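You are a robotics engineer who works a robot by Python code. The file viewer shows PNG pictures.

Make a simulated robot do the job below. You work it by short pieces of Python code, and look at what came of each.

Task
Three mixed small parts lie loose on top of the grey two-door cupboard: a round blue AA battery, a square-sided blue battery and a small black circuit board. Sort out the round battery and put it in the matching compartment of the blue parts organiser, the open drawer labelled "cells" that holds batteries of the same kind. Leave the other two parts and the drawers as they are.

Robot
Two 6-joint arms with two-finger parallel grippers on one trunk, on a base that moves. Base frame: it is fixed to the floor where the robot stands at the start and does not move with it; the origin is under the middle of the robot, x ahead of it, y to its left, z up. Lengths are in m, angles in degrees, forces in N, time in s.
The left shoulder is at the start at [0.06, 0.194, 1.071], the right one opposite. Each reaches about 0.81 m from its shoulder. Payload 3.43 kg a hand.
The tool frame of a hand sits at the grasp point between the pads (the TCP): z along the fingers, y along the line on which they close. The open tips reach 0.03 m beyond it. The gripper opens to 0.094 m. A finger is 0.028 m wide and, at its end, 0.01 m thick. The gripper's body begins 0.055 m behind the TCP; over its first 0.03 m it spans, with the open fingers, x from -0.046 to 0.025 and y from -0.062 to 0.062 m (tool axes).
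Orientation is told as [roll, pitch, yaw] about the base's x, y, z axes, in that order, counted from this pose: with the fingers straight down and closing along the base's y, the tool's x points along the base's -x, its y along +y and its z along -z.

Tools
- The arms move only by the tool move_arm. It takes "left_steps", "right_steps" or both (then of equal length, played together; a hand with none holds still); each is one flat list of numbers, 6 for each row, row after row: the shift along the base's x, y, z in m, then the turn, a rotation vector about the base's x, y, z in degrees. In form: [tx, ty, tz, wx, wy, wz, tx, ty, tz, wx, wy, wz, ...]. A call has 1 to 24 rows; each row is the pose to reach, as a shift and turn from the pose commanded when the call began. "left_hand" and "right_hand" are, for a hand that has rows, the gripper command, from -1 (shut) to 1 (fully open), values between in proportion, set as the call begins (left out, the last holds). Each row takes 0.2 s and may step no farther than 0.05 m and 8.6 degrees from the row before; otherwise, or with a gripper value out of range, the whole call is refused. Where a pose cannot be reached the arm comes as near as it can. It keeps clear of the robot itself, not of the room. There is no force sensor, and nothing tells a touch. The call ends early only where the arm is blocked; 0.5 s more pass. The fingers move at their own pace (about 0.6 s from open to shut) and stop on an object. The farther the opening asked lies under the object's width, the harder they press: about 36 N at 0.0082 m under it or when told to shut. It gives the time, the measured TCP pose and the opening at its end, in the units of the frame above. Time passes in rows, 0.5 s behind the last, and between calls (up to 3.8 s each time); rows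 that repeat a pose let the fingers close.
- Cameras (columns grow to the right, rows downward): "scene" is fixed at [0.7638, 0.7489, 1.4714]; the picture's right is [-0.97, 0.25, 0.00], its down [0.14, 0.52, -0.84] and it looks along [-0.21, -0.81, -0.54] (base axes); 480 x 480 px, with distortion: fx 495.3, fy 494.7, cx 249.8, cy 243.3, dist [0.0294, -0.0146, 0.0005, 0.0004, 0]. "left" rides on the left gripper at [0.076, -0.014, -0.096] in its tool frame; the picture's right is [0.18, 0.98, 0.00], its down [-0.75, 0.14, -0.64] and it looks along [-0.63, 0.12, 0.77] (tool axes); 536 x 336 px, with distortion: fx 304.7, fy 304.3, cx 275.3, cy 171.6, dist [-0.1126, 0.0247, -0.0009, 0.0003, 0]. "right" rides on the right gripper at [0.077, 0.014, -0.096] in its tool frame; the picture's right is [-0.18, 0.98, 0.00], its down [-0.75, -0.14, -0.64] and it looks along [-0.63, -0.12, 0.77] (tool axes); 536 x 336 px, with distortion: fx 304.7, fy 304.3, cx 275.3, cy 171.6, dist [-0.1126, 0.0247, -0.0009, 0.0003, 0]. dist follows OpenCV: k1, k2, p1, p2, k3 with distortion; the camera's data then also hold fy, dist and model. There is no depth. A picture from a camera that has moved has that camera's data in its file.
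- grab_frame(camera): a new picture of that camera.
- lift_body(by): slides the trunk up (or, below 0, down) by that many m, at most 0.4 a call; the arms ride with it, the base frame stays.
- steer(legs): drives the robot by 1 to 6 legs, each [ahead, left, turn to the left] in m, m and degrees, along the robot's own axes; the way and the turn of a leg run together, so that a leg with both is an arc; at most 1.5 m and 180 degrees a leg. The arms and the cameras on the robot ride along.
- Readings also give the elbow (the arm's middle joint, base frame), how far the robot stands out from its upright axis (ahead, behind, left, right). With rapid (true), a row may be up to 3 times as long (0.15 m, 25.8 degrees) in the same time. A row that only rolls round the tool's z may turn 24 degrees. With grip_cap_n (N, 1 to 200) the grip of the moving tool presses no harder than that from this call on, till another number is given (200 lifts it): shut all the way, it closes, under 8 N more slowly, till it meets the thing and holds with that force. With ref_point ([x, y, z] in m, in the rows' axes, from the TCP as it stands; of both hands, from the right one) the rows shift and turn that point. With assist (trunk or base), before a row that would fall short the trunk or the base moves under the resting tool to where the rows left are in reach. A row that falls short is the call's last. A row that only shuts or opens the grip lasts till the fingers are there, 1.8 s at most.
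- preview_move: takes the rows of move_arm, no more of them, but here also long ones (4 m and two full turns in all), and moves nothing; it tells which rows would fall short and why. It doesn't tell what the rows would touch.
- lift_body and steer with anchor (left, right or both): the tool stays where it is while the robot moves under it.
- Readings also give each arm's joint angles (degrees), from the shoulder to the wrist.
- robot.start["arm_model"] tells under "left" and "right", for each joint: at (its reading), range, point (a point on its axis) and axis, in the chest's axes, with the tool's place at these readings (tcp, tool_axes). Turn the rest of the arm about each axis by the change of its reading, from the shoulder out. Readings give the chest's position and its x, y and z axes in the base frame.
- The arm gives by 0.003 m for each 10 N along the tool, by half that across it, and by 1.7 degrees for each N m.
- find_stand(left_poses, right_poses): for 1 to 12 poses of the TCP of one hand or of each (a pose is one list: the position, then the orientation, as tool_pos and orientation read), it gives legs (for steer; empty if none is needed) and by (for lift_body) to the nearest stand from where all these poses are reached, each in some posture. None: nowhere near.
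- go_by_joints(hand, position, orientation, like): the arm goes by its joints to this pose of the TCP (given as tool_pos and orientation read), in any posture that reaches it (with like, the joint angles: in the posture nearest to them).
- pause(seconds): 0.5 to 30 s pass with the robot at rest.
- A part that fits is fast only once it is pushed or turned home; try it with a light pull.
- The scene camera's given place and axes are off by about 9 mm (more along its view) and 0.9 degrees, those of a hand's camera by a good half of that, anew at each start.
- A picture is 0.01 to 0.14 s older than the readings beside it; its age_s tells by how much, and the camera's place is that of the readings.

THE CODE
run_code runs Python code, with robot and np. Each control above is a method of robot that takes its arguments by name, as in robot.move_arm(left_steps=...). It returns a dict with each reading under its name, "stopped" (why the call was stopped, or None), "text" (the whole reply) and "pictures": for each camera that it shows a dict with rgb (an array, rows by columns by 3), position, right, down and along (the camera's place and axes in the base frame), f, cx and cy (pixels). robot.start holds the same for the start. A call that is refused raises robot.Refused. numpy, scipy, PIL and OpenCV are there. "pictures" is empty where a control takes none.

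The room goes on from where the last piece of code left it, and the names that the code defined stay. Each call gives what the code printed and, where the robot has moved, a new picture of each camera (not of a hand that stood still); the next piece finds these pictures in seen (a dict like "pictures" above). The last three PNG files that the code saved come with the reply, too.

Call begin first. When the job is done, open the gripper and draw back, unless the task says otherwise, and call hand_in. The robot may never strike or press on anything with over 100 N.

Request:
begin()

```text
The code runs in /workdir/runs/start0.
clock: 0.0
left_tool_pos: [0.3603, 0.2135, 1.2375]
left_orientation: [0.0, 0.0, 0.1]
left_opening: 0.094
left_joint angles: [-19.9, 0.6, 0.0, 89.0, -19.0, 97.1, 18.7]
left_elbow: [0.0961, 0.2895, 1.3721]
right_tool_pos: [0.4069, -0.1012, 1.1589]
right_orientation: [0.0, 0.0, -0.1]
right_opening: 0.0942
right_joint angles: [-28.4, 14.9, 0.0, 93.5, -17.7, 81.9, 32.5]
right_elbow: [0.1613, -0.2425, 1.3728]
trunk travel left (down, up): [-0.5, 0.09]
robot x, y, heading: [0.0034, 0.0036, -0.2]
stands out: [0.456, 0.311, 0.361, 0.356]
chest position: [0.0008, 0.0012, 1.0714]
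chest axes: [[1.0, 0.0, 0.0002], [0.0, 1.0, 0.0], [-0.0002, 0.0, 1.0]]
at 0 s; pictures: scene, right, left
```

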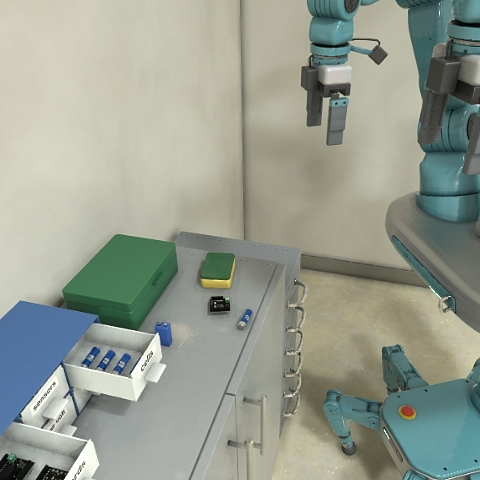

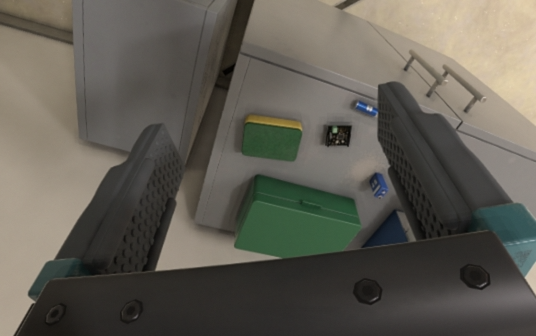

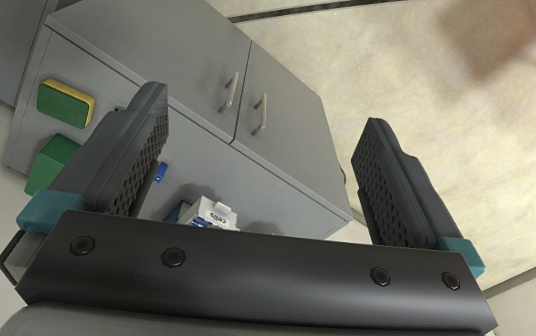

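```python
import cv2, numpy as np
from PIL import Image
st=robot.start
print(st.keys())
for k,p in st['pictures'].items():
    print(k,{a:b for a,b in p.items() if a!='rgb'})
print(st['arm_model'])
def save(img,name,s=2,box=None):
    if box: img=img[box[1]:box[3],box[0]:box[2]]
    Image.fromarray(cv2.resize(img,None,fx=s,fy=s,interpolation=cv2.INTER_CUBIC)).save(name)
save(st['pictures']['scene']['rgb'],'a.png',4,(0,220,320,480))
save(st['pictures']['right']['rgb'],'b.png',2)
```

```text
dict_keys(['stopped', 'text', 'clock', 'left_tool_pos', 'left_orientation', 'left_opening', 'left_joint angles', 'left_elbow', 'right_tool_pos', 'right_orientation', 'right_opening', 'right_joint angles', 'right_elbow', 'trunk travel left (down, up)', 'robot x, y, heading', 'stands out', 'chest position', 'chest axes', 'pictures', 'arm_model'])
scene {'position': array([0.7638, 0.7489, 1.4714]), 'right': array([-0.9681,  0.2504,  0.    ]), 'down': array([ 0.1353,  0.523 , -0.8415]), 'along': array([-0.2107, -0.8147, -0.5402]), 'f': 495.3, 'cx': 249.8, 'cy': 243.3, 'fy': 494.7, 'dist': array([ 0.0294, -0.0146,  0.0005,  0.0004,  0.    ]), 'model': 'radial', 'age_s': 0.051}
right {'position': array([ 0.3302, -0.0875,  1.2576]), 'right': array([1.846e-01, 9.828e-01, 2.000e-04]), 'down': array([ 0.7523, -0.1413,  0.6435]), 'along': array([ 0.6325, -0.1186, -0.7654]), 'f': 304.7, 'cx': 275.3, 'cy': 171.6, 'fy': 304.3, 'dist': array([-0.1126,  0.0247, -0.0009,  0.0003,  0.    ]), 'model': 'radial', 'age_s': 0.051}
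left {'position': array([0.2832, 0.1979, 1.3342]), 'right': array([-0.1846,  0.9829, -0.0012]), 'down': array([0.7537, 0.1423, 0.6417]), 'along': array([ 0.6309,  0.1175, -0.767 ]), 'f': 304.7, 'cx': 275.3, 'cy': 171.6, 'fy': 304.3, 'dist': array([-0.1126,  0.0247, -0.0009,  0.0003,  0.    ]), 'model': 'radial', 'age_s': 0.056}
{'left': {'at': [-19.9, 0.57, 0.0, 89.0, -18.96, 97.05, 18.66], 'range': [[-129.0, 129.0], [-84.0, 118.0], [0.0, 0.0], [2.0, 147.0], [-164.0, 164.0], [-115.0, 115.0], [-172.0, 172.0]], 'point': [[0.0602, 0.1408, -0.1468], [0.0602, 0.1944, 0.0], [0.0611, 0.2269, 0.0899], [0.0962, 0.2913, 0.3034], [0.1806, 0.2748, 0.3473], [0.3606, 0.2141, 0.371], [0.3606, 0.2141, 0.301]], 'axis': [[0.0002, 0.3429, 0.9394], [0.3404, 0.8832, -0.3225], [0.0, 0.0, 0.0], [0.3404, 0.8832, -0.3225], [-0.9403, 0.3173, -0.1235], [0.3197, 0.9475, 0.0], [-0.0006, 0.0003, 1.0]], 'slides': [False, False, False, False, False, False, False], 'tcp': [0.3607, 0.214, 0.166], 'tool_axes': [[-1.0, -0.0002, -0.0006], [-0.0002, 1.0, -0.0003], [0.0006, -0.0003, -1.0]]}, 'right': {'at': [-28.37, 14.85, 0.0, 93.52, -17.73, 81.87, 32.48], 'range': [[-129.0, 129.0], [-84.0, 118.0], [0.0, 0.0], [2.0, 147.0], [-164.0, 164.0], [-115.0, 115.0], [-172.0, 172.0]], 'point': [[0.0602, -0.1408, -0.1468], [0.0602, -0.1944, 0.0], [0.0818, -0.2151, 0.0908], [0.1619, -0.2453, 0.2996], [0.2468, -0.2039, 0.3199], [0.4066, -0.1022, 0.2928], [0.4066, -0.1022, 0.2228]], 'axis': [[-0.0002, 0.3429, -0.9394], [-0.4751, 0.8265, 0.3018], [0.0, 0.0, 0.0], [-0.4751, 0.8265, 0.3018], [0.835, 0.5317, -0.1417], [-0.5371, 0.8435, 0.0004], [-0.0004, 0.0002, -1.0]], 'slides': [False, False, False, False, False, False, False], 'tcp': [0.4065, -0.1021, 0.0878], 'tool_axes': [[-1.0, -0.0001, 0.0004], [-0.0001, 1.0, 0.0002],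 [-0.0004, 0.0002, -1.0]]}}
at 0 s; pictures: a.png, b.png
```

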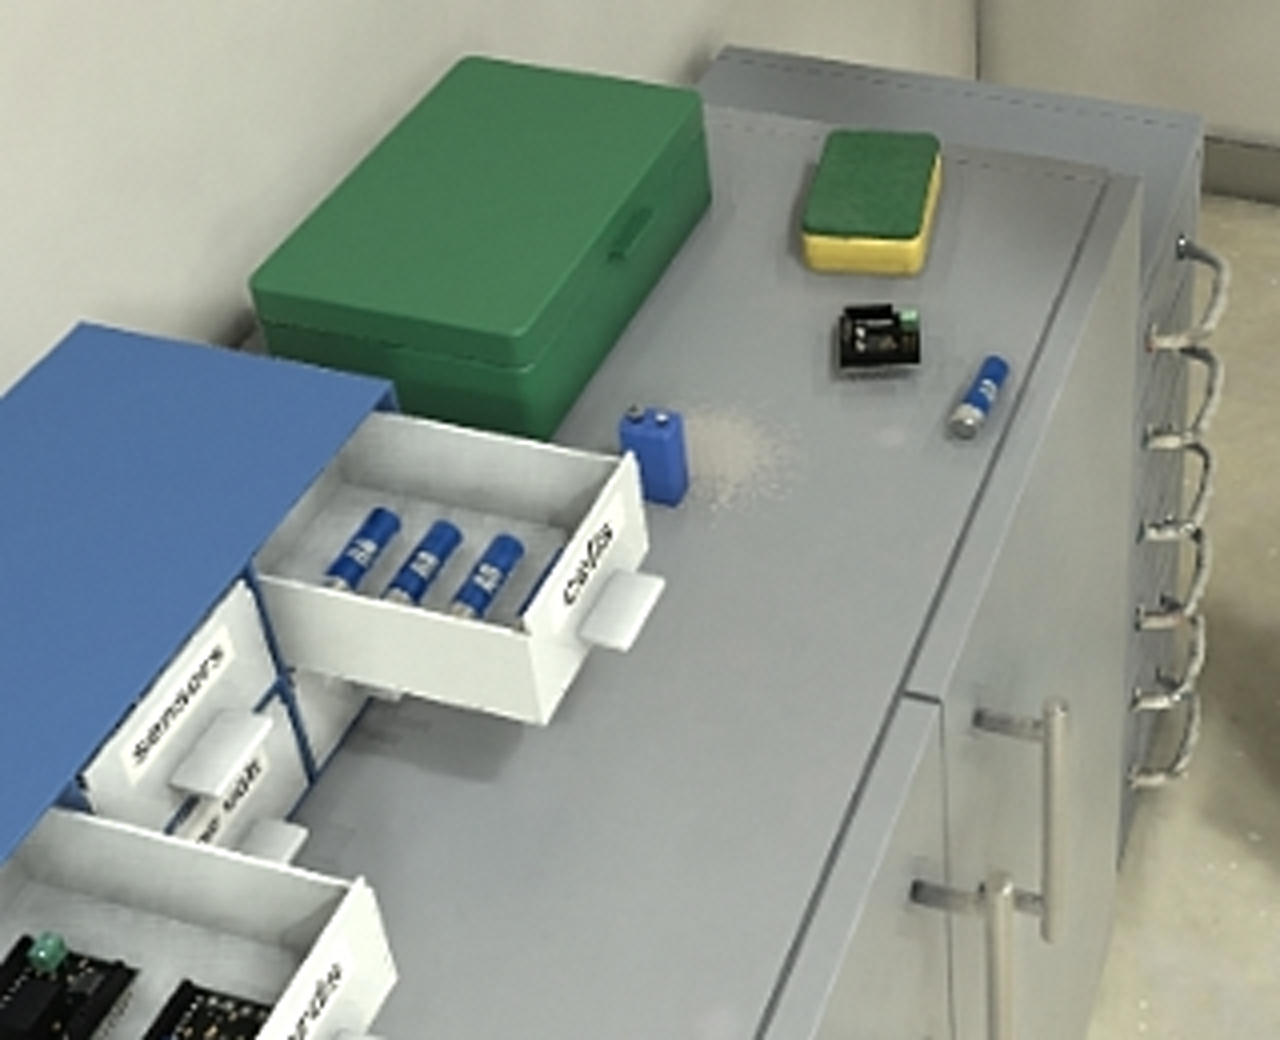

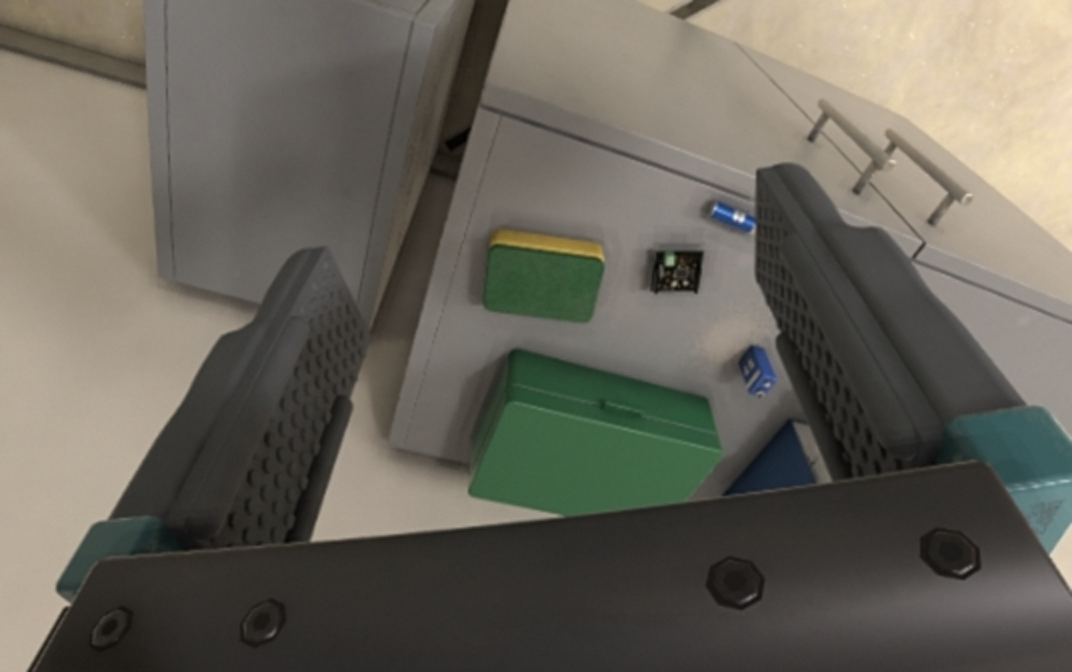

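```python
def ray(p,u,v):
    K=np.array([[p['f'],0,p['cx']],[0,p['fy'],p['cy']],[0,0,1]])
    x,y=cv2.undistortPointsIter(np.array([[[u,v]]],float),K,np.array(p['dist']),None,None,(3,100,1e-9))[0,0]
    d=x*np.array(p['right'])+y*np.array(p['down'])+np.array(p['along'])
    return np.array(p['position']),d/np.linalg.norm(d)
def tri(*obs):
    A=np.zeros((3,3));b=np.zeros(3);R=[ray(*o) for o in obs]
    for o,d in R:
        M=np.eye(3)-np.outer(d,d);A+=M;b+=M@o
    X=np.linalg.solve(A,b)
    return X.round(4),[round(np.linalg.norm(np.cross(X-o,d)),4) for o,d in R]
def onz(p,u,v,z):
    o,d=ray(p,u,v);return (o+d*(z-o[2])/d[2]).round(4)
def proj(p,X):
    X=np.atleast_2d(X)-p['position']
    c=np.stack([X@p['right'],X@p['down'],X@p['along']],1)
    K=np.array([[p['f'],0,p['cx']],[0,p['fy'],p['cy']],[0,0,1]])
    return cv2.projectPoints(c,np.zeros(3),np.zeros(3),K,np.array(p['dist']))[0][:,0]
S0,R0,L0=[st['pictures'][k] for k in('scene','right','left')]
print('board green',tri((S0,227.3,299.5),(R0,334.5,129.5)))
print('bat end',tri((S0,249,310.5),(R0,356.5,104)))
print('9v',tri((S0,163,324),(R0,381,192)))
print('corner',tri((S0,285,264),(R0,240,52)))
print('door gap',tri((S0,235.5,395),(R0,458,128),(L0,231,144)))
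print('sponge',tri((S0,218,266),(R0,272,142),(L0,62,105)))
for n,uv in dict(a=(63,361),b=(94,323),c=(157,334),d=(132,378)).items():
    print(n,[onz(S0,*uv,z) for z in (0.85,0.9,0.95)])
```

```text
board green (array([ 0.6123, -0.038 ,  0.8228]), [np.float64(0.0046), np.float64(0.0046)])
bat end (array([5.754e-01, 7.000e-04, 8.163e-01]), [np.float64(0.0037), np.float64(0.0037)])
9v (array([0.7483, 0.0363, 0.8506]), [np.float64(0.0033), np.float64(0.0033)])
corner (array([ 0.4555, -0.1587,  0.8067]), [np.float64(0.0127), np.float64(0.0127)])
door gap (array([0.6542, 0.182 , 0.807 ]), [np.float64(0.0151), np.float64(0.0071), np.float64(0.0099)])
sponge (array([ 0.6079, -0.1477,  0.8357]), [np.float64(0.0063), np.float64(0.0055), np.float64(0.0065)])
a [array([0.919 , 0.0891, 0.85  ]), array([0.9065, 0.1422, 0.9   ]), array([0.894 , 0.1953, 0.95  ])]
b [array([0.8692, 0.0042, 0.85  ]), array([0.8608, 0.0641, 0.9   ]), array([0.8523, 0.124 , 0.95  ])]
c [array([0.7594, 0.0633, 0.85  ]), array([0.7598, 0.1185, 0.9   ]), array([0.7601, 0.1736, 0.95  ])]
d [array([0.8086, 0.1568, 0.85  ]), array([0.805 , 0.2045, 0.9   ]), array([0.8014, 0.2521, 0.95  ])]
at 0 s; pictures: none, as the robot has not moved
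```

```python
for uv in [(285,264),(235.5,395),(206,478),(198,476),(277,264),(226,393)]:
    print(uv,onz(S0,*uv,0.81))
for uv in [(240,52),(458,128),(530,158),(195,222)]:
    print('R',uv,onz(R0,*uv,0.81))
for uv in [(231,144),(352,222),(45,27),(3,165)]:
    print('L',uv,onz(L0,*uv,0.81))
for yaw in (60,-120):
  P=[[0.585,0.02,0.84,0,0,yaw],[0.585,0.02,1.0,0,0,yaw],[0.81,0.14,1.05,0,0,yaw],[0.81,0.14,0.9,0,0,yaw]]
  for h in('left','right'):
    r=robot.find_stand(**{h+'_poses':P});print(yaw,h,r['text'])
```

```text
(285, 264) [ 0.4491 -0.142   0.81  ]
(235.5, 395) [0.6465 0.1998 0.81  ]
(206, 478) [0.7202 0.3322 0.81  ]
(198, 476) [0.7307 0.3263 0.81  ]
(277, 264) [ 0.467  -0.1466  0.81  ]
(226, 393) [0.661  0.1917 0.81  ]
R (240, 52) [ 0.4657 -0.1654  0.81  ]
R (458, 128) [0.6606 0.1813 0.81  ]
R (530, 158) [0.7596 0.3489 0.81  ]
R (195, 222) [ 0.8131 -0.3627  0.81  ]
L (231, 144) [0.6575 0.1732 0.81  ]
L (352, 222) [0.8474 0.5088 0.81  ]
L (45, 27) [ 0.4707 -0.1685  0.81  ]
L (3, 165) [ 0.8166 -0.3708  0.81  ]
60 left legs: [[0.225, 0.15, 0.0], [0.0, 0.0, -30.0]]
by: 0.0
60 right legs: [[0.225, 0.3, 0.0], [0.0, 0.0, 30.0]]
by: 0.0
-120 left legs: [[0.225, 0.15, 0.0], [0.0, 0.0, -30.0]]
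by: 0.0
-120 right legs: [[0.225, 0.3, 0.0], [0.0, 0.0, 30.0]]
by: 0.0
at 0 s; pictures: scene
```

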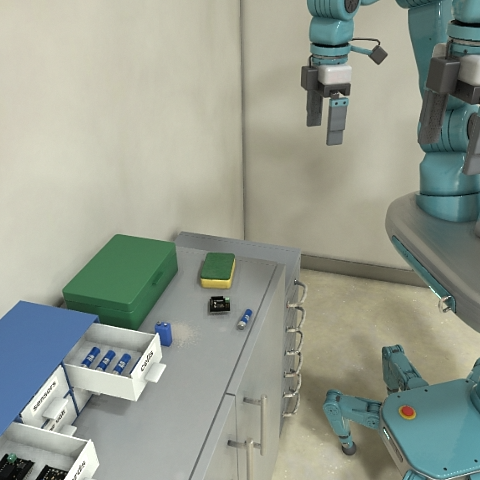

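```python
def brief(r):
    print(r['text'])
r=robot.steer(legs=[[0,0,-29.1],[0.06,0.25,0]])
brief(r)
```

```text
clock: 8.0
left_tool_pos: [0.5969, 0.2053, 1.2374]
left_orientation: [0.0, -0.2, -29.2]
left_opening: 0.094
left_joint angles: [-19.9, 0.6, 0.0, 89.0, -19.0, 97.1, 18.7]
left_elbow: [0.4045, 0.3995, 1.3714]
right_tool_pos: [0.4835, -0.0937, 1.1593]
right_orientation: [0.0, 0.1, -29.1]
right_opening: 0.0942
right_joint angles: [-28.4, 14.9, 0.0, 93.5, -17.7, 81.8, 32.5]
right_elbow: [0.198, -0.1003, 1.3693]
trunk travel left (down, up): [-0.5, 0.09]
robot x, y, heading: [0.1763, 0.1972, -29.1]
stands out: [0.456, 0.304, 0.361, 0.354]
chest position: [0.1775, 0.1928, 1.0715]
chest axes: [[0.8738, -0.4862, 0.0001], [0.4862, 0.8738, -0.0003], [0.0, 0.0003, 1.0]]
at 8 s; pictures: scene, right, left
```

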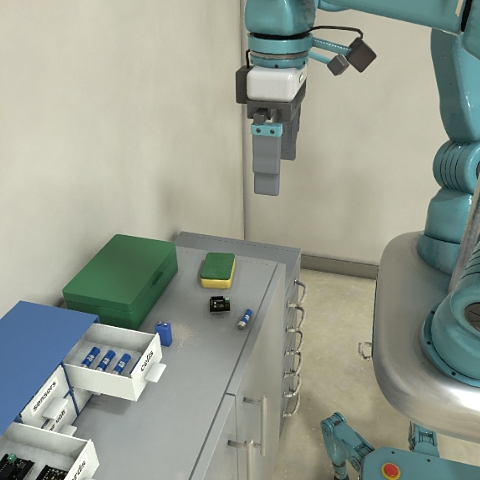

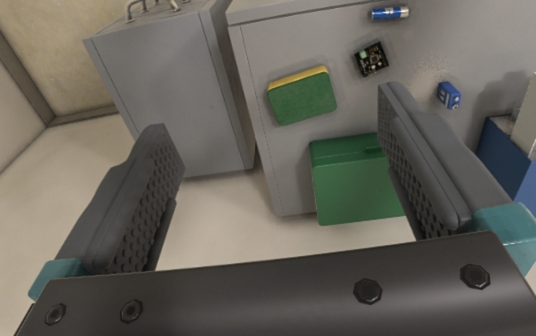

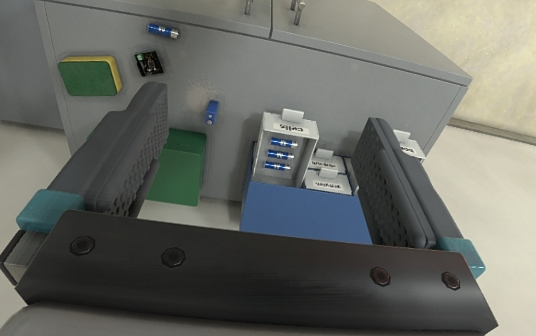

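```python
S1,R1,L1=[seen[k] for k in('scene','right','left')]
from scipy.spatial.transform import Rotation as Rot
print('bat', tri((S1,245,319),(R1,390,13),(L1,164,31)), tri((R1,390,13),(L1,164,31)))
print('green', tri((R1,362.5,54),(L1,140,57),(R0,334.5,129.5)))
cur={'left':(np.array(r['left_tool_pos']),np.array(r['left_orientation'])),'right':(np.array(r['right_tool_pos']),np.array(r['right_orientation']))}
def upd(r):
    global last
    last=r
    for h in('left','right'):
        if h+'_tool_pos' in r: cur[h]=(np.array(r[h+'_tool_pos']),np.array(r[h+'_orientation']))
def rows(h,pos,ori,step=0.03,ang=7,hold=0):
    p0,o0=cur[h]
    dp=np.array(pos)-p0
    rv=(Rot.from_euler('xyz',ori,degrees=True)*Rot.from_euler('xyz',o0,degrees=True).inv()).as_rotvec(degrees=True)
    n=int(max(1,np.ceil(np.linalg.norm(dp)/step),np.ceil(np.linalg.norm(rv)/ang)))
    out=[]
    for i in list(range(1,n+1))+[n]*hold:
        out+=list(dp*i/n)+list(rv*i/n)
    return [float(x) for x in out]
def go(pos,ori,h='left',step=0.03,ang=7,hold=0,**kw):
    r=robot.move_arm(**{h+'_steps':rows(h,pos,ori,step,ang,hold)},**kw)
    upd(r)
    print(r['stopped'],r[h+'_tool_pos'],r[h+'_orientation'],r[h+'_opening'],r[h+'_joint angles'],r['chest position'])
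    return r
save(L1['rgb'],'a.png',4,(130,0,440,230))
r=go([0.70,0.19,1.10],[0,0,-29.2])
save(r['pictures']['left']['rgb'],'b.png',2)
```

```text
bat (array([0.5893, 0.0183, 0.8156]), [np.float64(0.0063), np.float64(0.0031), np.float64(0.0057)]) (array([0.5884, 0.0177, 0.8278]), [np.float64(0.0007), np.float64(0.0007)])
green (array([ 0.6108, -0.0406,  0.8329]), [np.float64(0.0009), np.float64(0.0005), np.float64(0.0007)])
None [0.701, 0.1904, 1.1019] [-0.1, -0.1, -29.2] 0.094 [-3.8, 16.0, 0.0, 92.1, -20.8, 74.3, 9.9] [0.1775, 0.1925, 1.0715]
Traceback (most recent call last):
  File "code5", line 28, in <module>
    save(r['pictures']['left']['rgb'],'b.png',2)
         ~~~~~~~~~~~~~^^^^^^^^
KeyError: 'left'
at 10 s; pictures: scene, left, a.png
```

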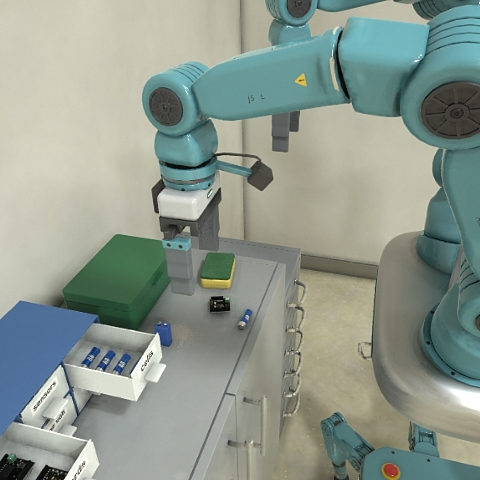

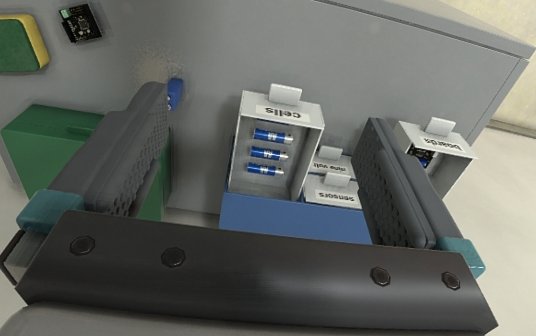

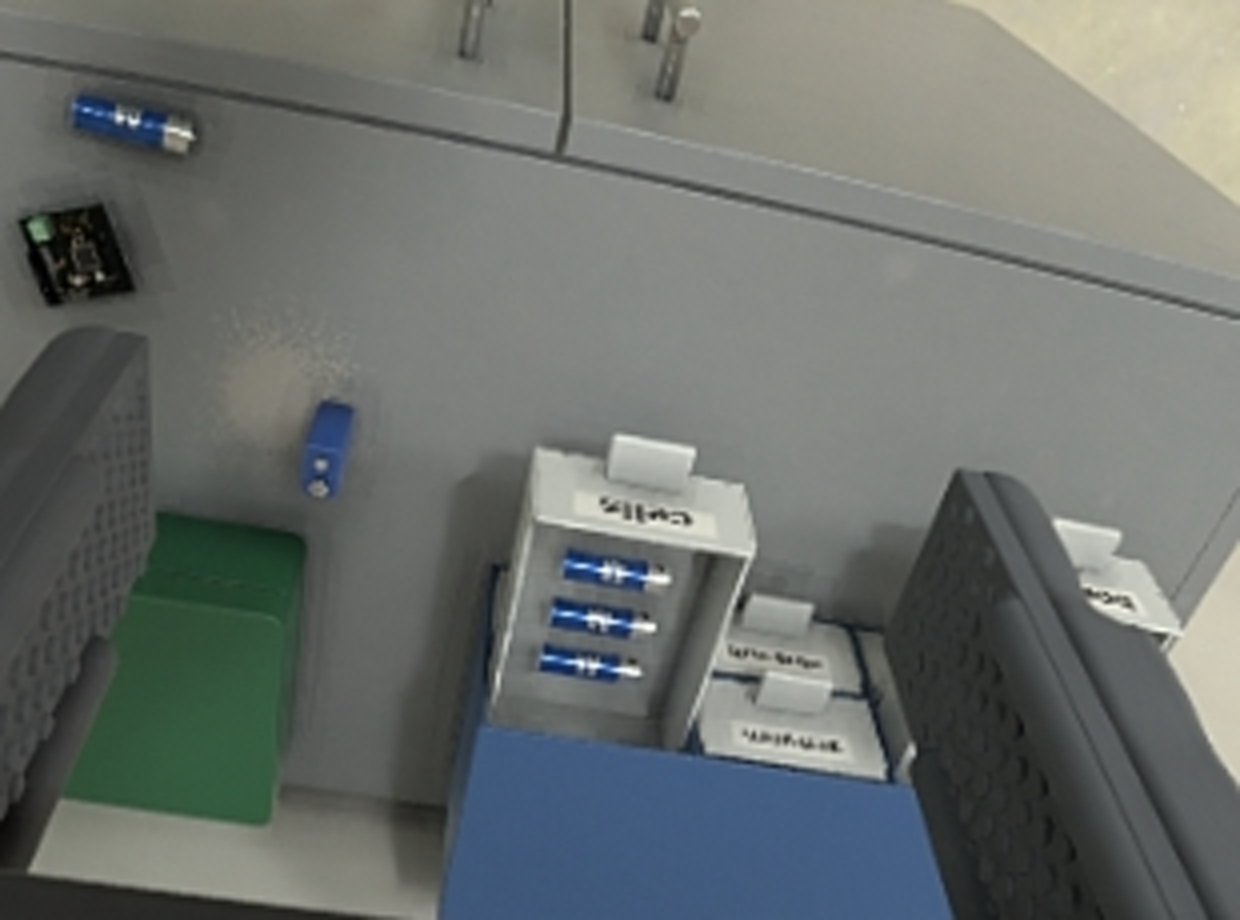

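```python
L2=seen['left'];S2=seen['scene']
save(L2['rgb'],'a.png',6,(200,70,380,230))
r=go([0.775,0.10,1.04],[0,0,60.7])
```

```text
None [0.7747, 0.0994, 1.0377] [0.5, 0.2, 60.7] 0.094 [-5.3, 40.2, 0.0, 67.9, -20.5, 75.2, 101.0] [0.1773, 0.1928, 1.0715]
at 13 s; pictures: scene, left, a.png
```

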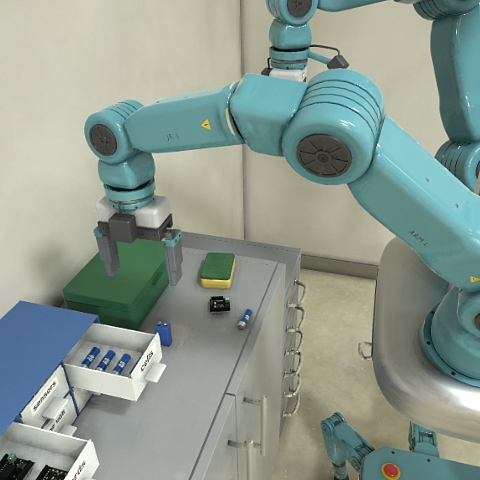

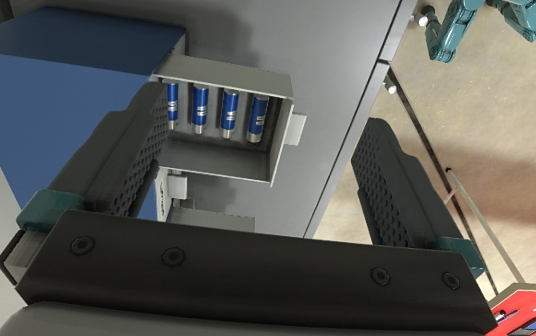

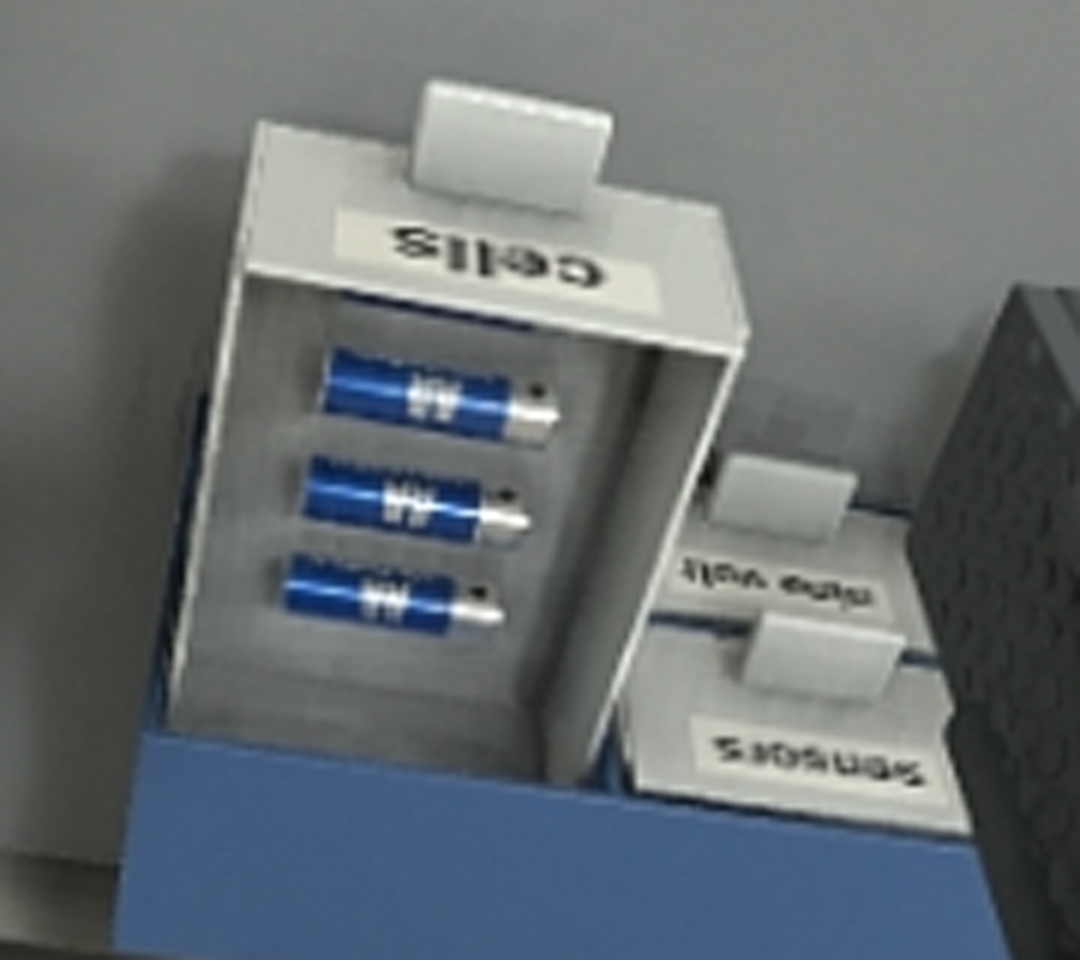

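```python
L3=seen['left']
save(L3['rgb'],'a.png',6,(140,40,320,200))
n_=np.array([0.872,-0.489,0]);t_=np.array([0.489,0.872,0])
r=go(np.array([0.775,0.10,1.03])+0.04*n_+0.03*t_,[0,0,60.7])
L4=robot.grab_frame(camera='left')['pictures']['left']
save(L4['rgb'],'b.png',6,(170,0,370,170))
```

```text
None [0.8253, 0.1058, 1.0291] [-0.5, 0.0, 60.7] 0.094 [-1.6, 49.0, 0.0, 51.1, -20.4, 80.6, 94.8] [0.1782, 0.1936, 1.0714]
at 15 s; pictures: scene, left, a.png, b.png
```

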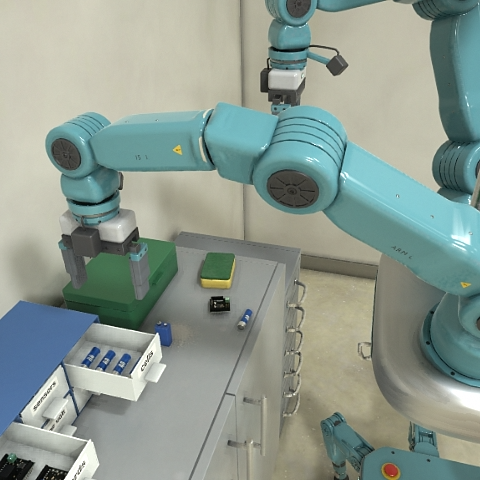

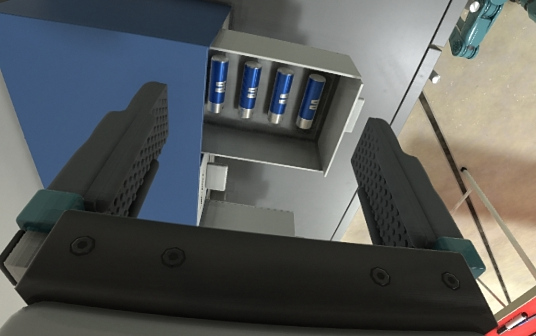

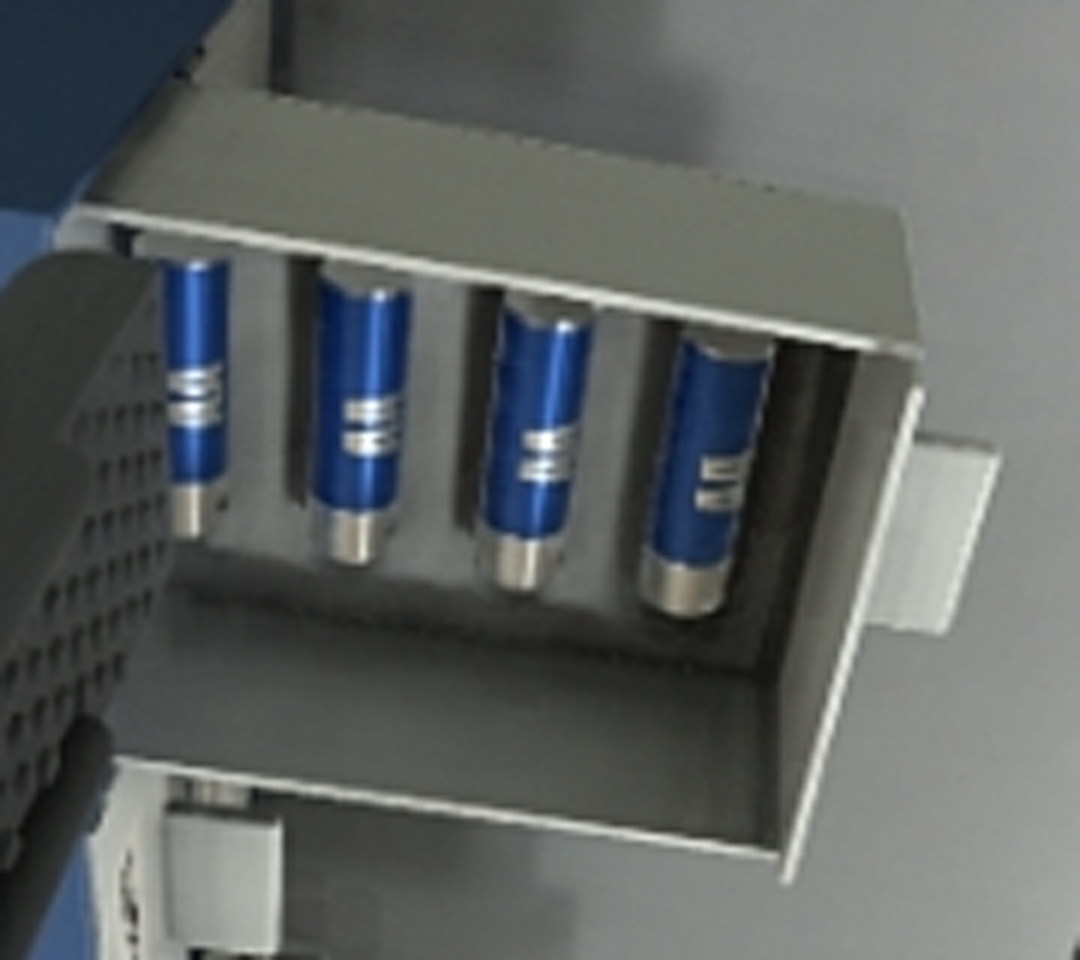

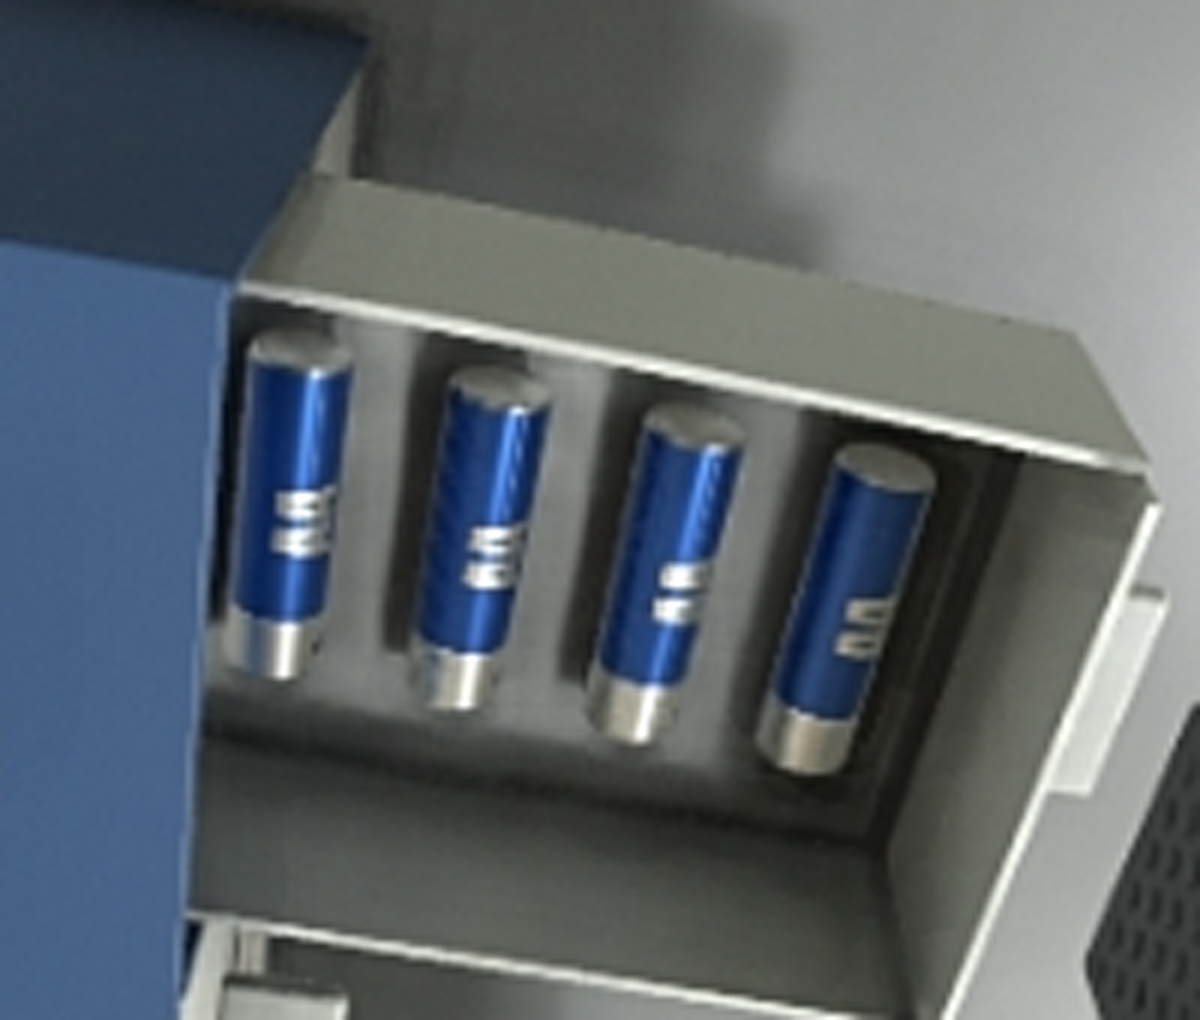

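```python
def Z(p,x0,y0,s): return lambda X,Y:(p,x0+(X+.5)/s-.5,y0+(Y+.5)/s-.5)
a1=Z(L1,130,0,4);a2=Z(L2,200,70,6);a3=Z(L3,140,40,6);a4=Z(L4,170,0,6);aS=Z(S0,0,220,4)
def nt(X): return np.array([X@n_,X@t_,X[2]]).round(4)
F={'fr top -t':[a1(530,517),a2(243,270),a3(917,392),a4(1153,505)],
'fr top +t':[a1(753,552),a2(745,345),a3(788,880),(L4,325.5,176)],
'fr bot -t':[a1(537,449),a2(260,122),a3(897,210),a4(1070,332)],
'org corner':[a1(480,728),a2(145,730),a3(52,212),a4(228,285)],
'b1':[a3(688,568),a4(815,718)],
'b2':[a1(648,574),a2(510,405),a3(520,537),a4(635,686)],
'b3':[a1(633,624),a2(480,512),a3(353,512),a4(457,652)],
'b4':[a1(619,668),a2(450,605),a3(190,485),a4(275,622)],
'floor corner':[a3(772,680),a4(885,848)],
'tab -t':[a1(613,435),a2(430,82),a3(1000,455),a4(1167,597)],
'tab +t':[a1(695,447),a2(612,117),a3(945,632),a4(1088,793)],
}
for k,o in F.items():
    X,e=tri(*o);print(k,X,nt(X),[float(x) for x in e])
```

```text
fr top -t [0.7678 0.1308 0.92  ] [0.6056 0.4895 0.92  ] [0.0073, 0.0027, 0.0055, 0.0043]
fr top +t [0.8127 0.2095 0.9178] [0.6062 0.5801 0.9178] [0.0052, 0.0034, 0.0047, 0.0036]
fr bot -t [0.7674 0.1302 0.8618] [0.6055 0.4888 0.8618] [0.0051, 0.004, 0.0053, 0.0036]
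org corner [0.8586 0.0714 0.927 ] [0.7138 0.4821 0.927 ] [0.0045, 0.0035, 0.0037, 0.0039]
b1 [0.8207 0.1728 0.8812] [0.6312 0.552  0.8812] [0.0009, 0.0009]
b2 [0.8416 0.1588 0.8733] [0.6562 0.55   0.8733] [0.0069, 0.0049, 0.0064, 0.0053]
b3 [0.865  0.144  0.8757] [0.6839 0.5486 0.8757] [0.0065, 0.0047, 0.0062, 0.005]
b4 [0.8875 0.1297 0.8773] [0.7105 0.5471 0.8773] [0.0065, 0.005, 0.0059, 0.0058]
floor corner [0.8166 0.2028 0.8759] [0.6129 0.5762 0.8759] [0.0007, 0.0007]
tab -t [0.7628 0.1668 0.8795] [0.5836 0.5185 0.8795] [0.0058, 0.0035, 0.0052, 0.0037]
tab +t [0.7801 0.1971 0.8791] [0.5839 0.5533 0.8791] [0.0059, 0.0033, 0.0054, 0.0036]
at 15 s; pictures: none, as the robot has not moved
```

```python
r=go(np.array([0.176,0.197,1.17])+0.33*n_-0.33*t_,[0,0,-29.1],h='right')
B=np.array([0.5884,0.0177,0.826])
views=[]
r=go([0.66,0.0,1.03],[0,0,60.7])
L5=robot.grab_frame(camera='left')['pictures']['left']
r=go(B+[0,0,0.13]-0.05*t_,[0,0,60.7])
L6=robot.grab_frame(camera='left')['pictures']['left']
save(L5['rgb'],'a.png',2);save(L6['rgb'],'b.png',2)
```

```text
None [0.3033, -0.2532, 1.1689] [0.1, 0.1, -29.1] 0.0942 [5.0, -9.3, 0.0, 103.9, -19.9, 83.9, -3.2] [0.178, 0.194, 1.0714]
None [0.6597, -0.0016, 1.0305] [-0.1, -0.2, 60.8] 0.094 [-21.4, 39.6, 0.0, 81.3, -20.3, 67.9, 120.3] [0.1779, 0.1941, 1.0714]
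None [0.5631, -0.0245, 0.9553] [0.3, 0.3, 60.9] 0.094 [-29.4, 41.5, 0.0, 100.1, -22.2, 50.7, 135.3] [0.1778, 0.1939, 1.0714]
at 20 s; pictures: scene, right, left, a.png, b.png
```

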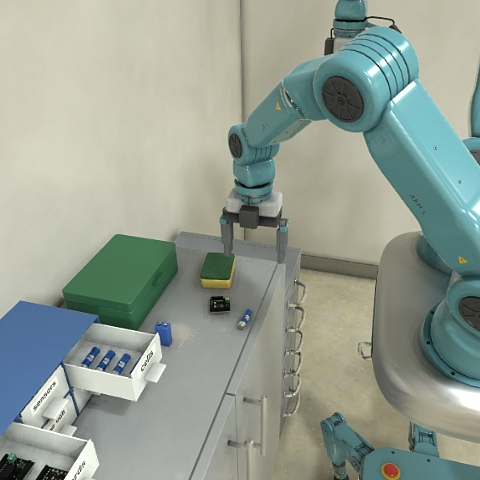

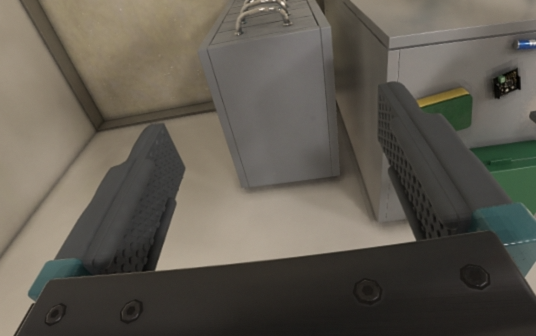

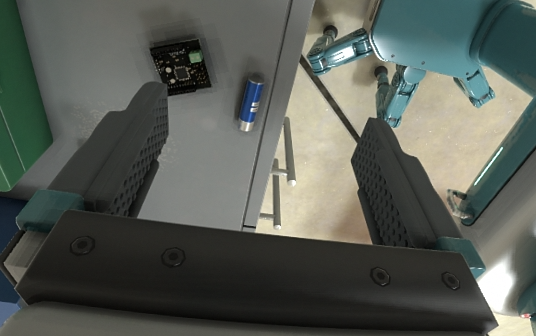

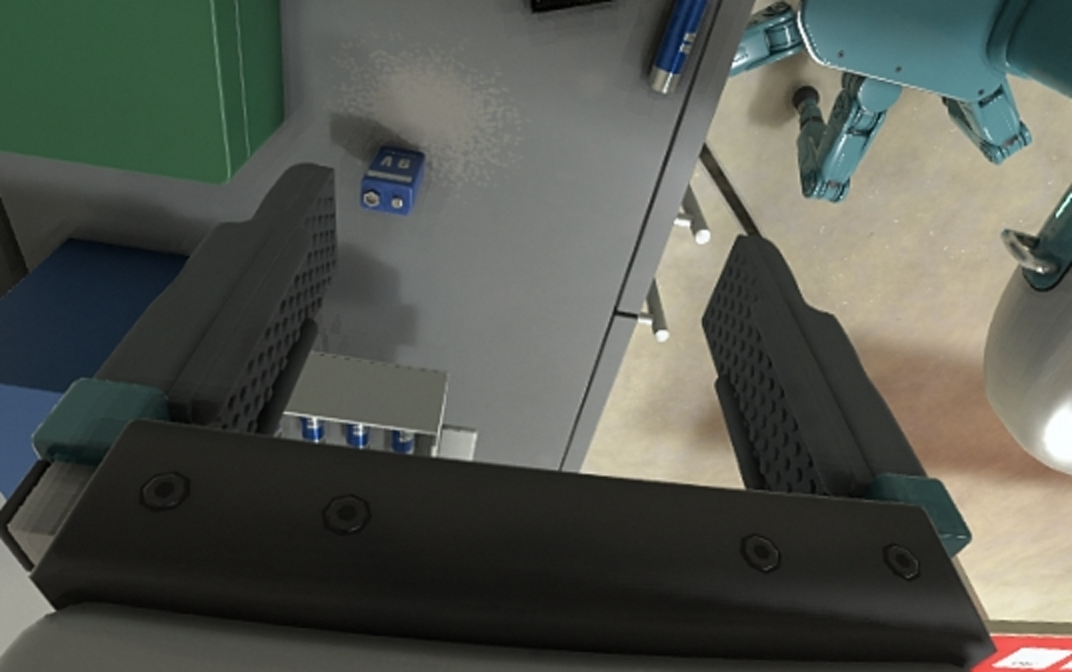

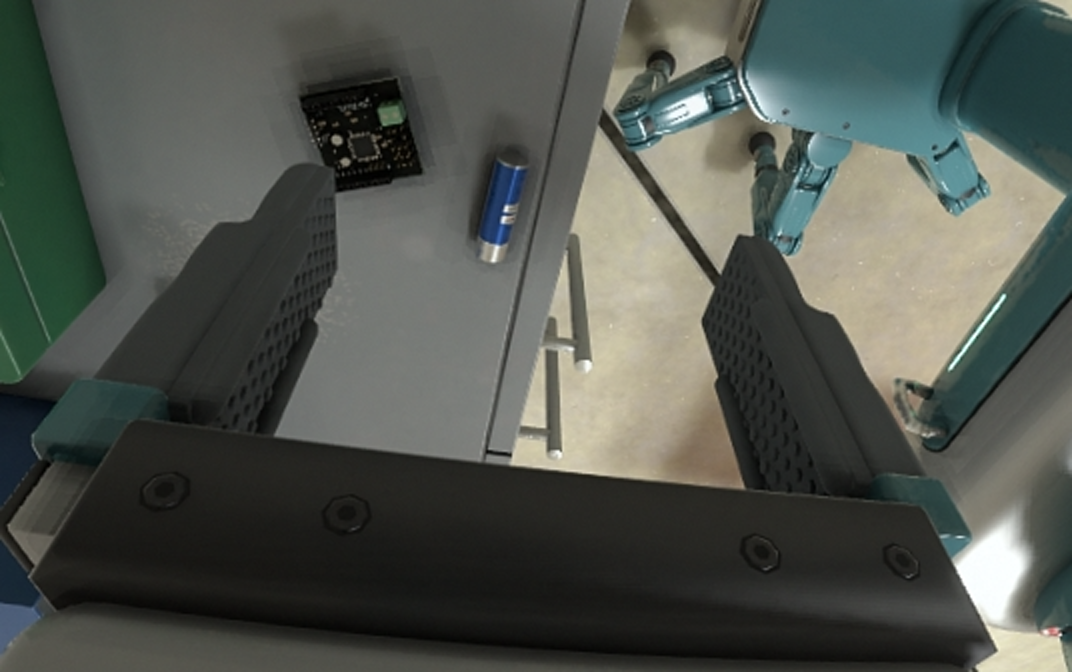

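```python
r=go(B+[0,0,0.085]-0.01*t_,[0,0,60.7],left_hand=0.036/0.047-1,hold=2)
L7=robot.grab_frame(camera='left')['pictures']['left']
save(L6['rgb'],'a.png',5,(140,30,400,200));save(L7['rgb'],'b.png',6,(180,0,360,180))
save(L5['rgb'],'c.png',5,(160,0,380,240))
```

```text
None [0.5841, 0.0101, 0.9123] [0.2, 0.3, 60.9] 0.0359 [-22.9, 42.3, 0.0, 106.2, -27.2, 42.9, 134.7] [0.1764, 0.1939, 1.0709]
at 21 s; pictures: scene, left, a.png, b.png, c.png
```

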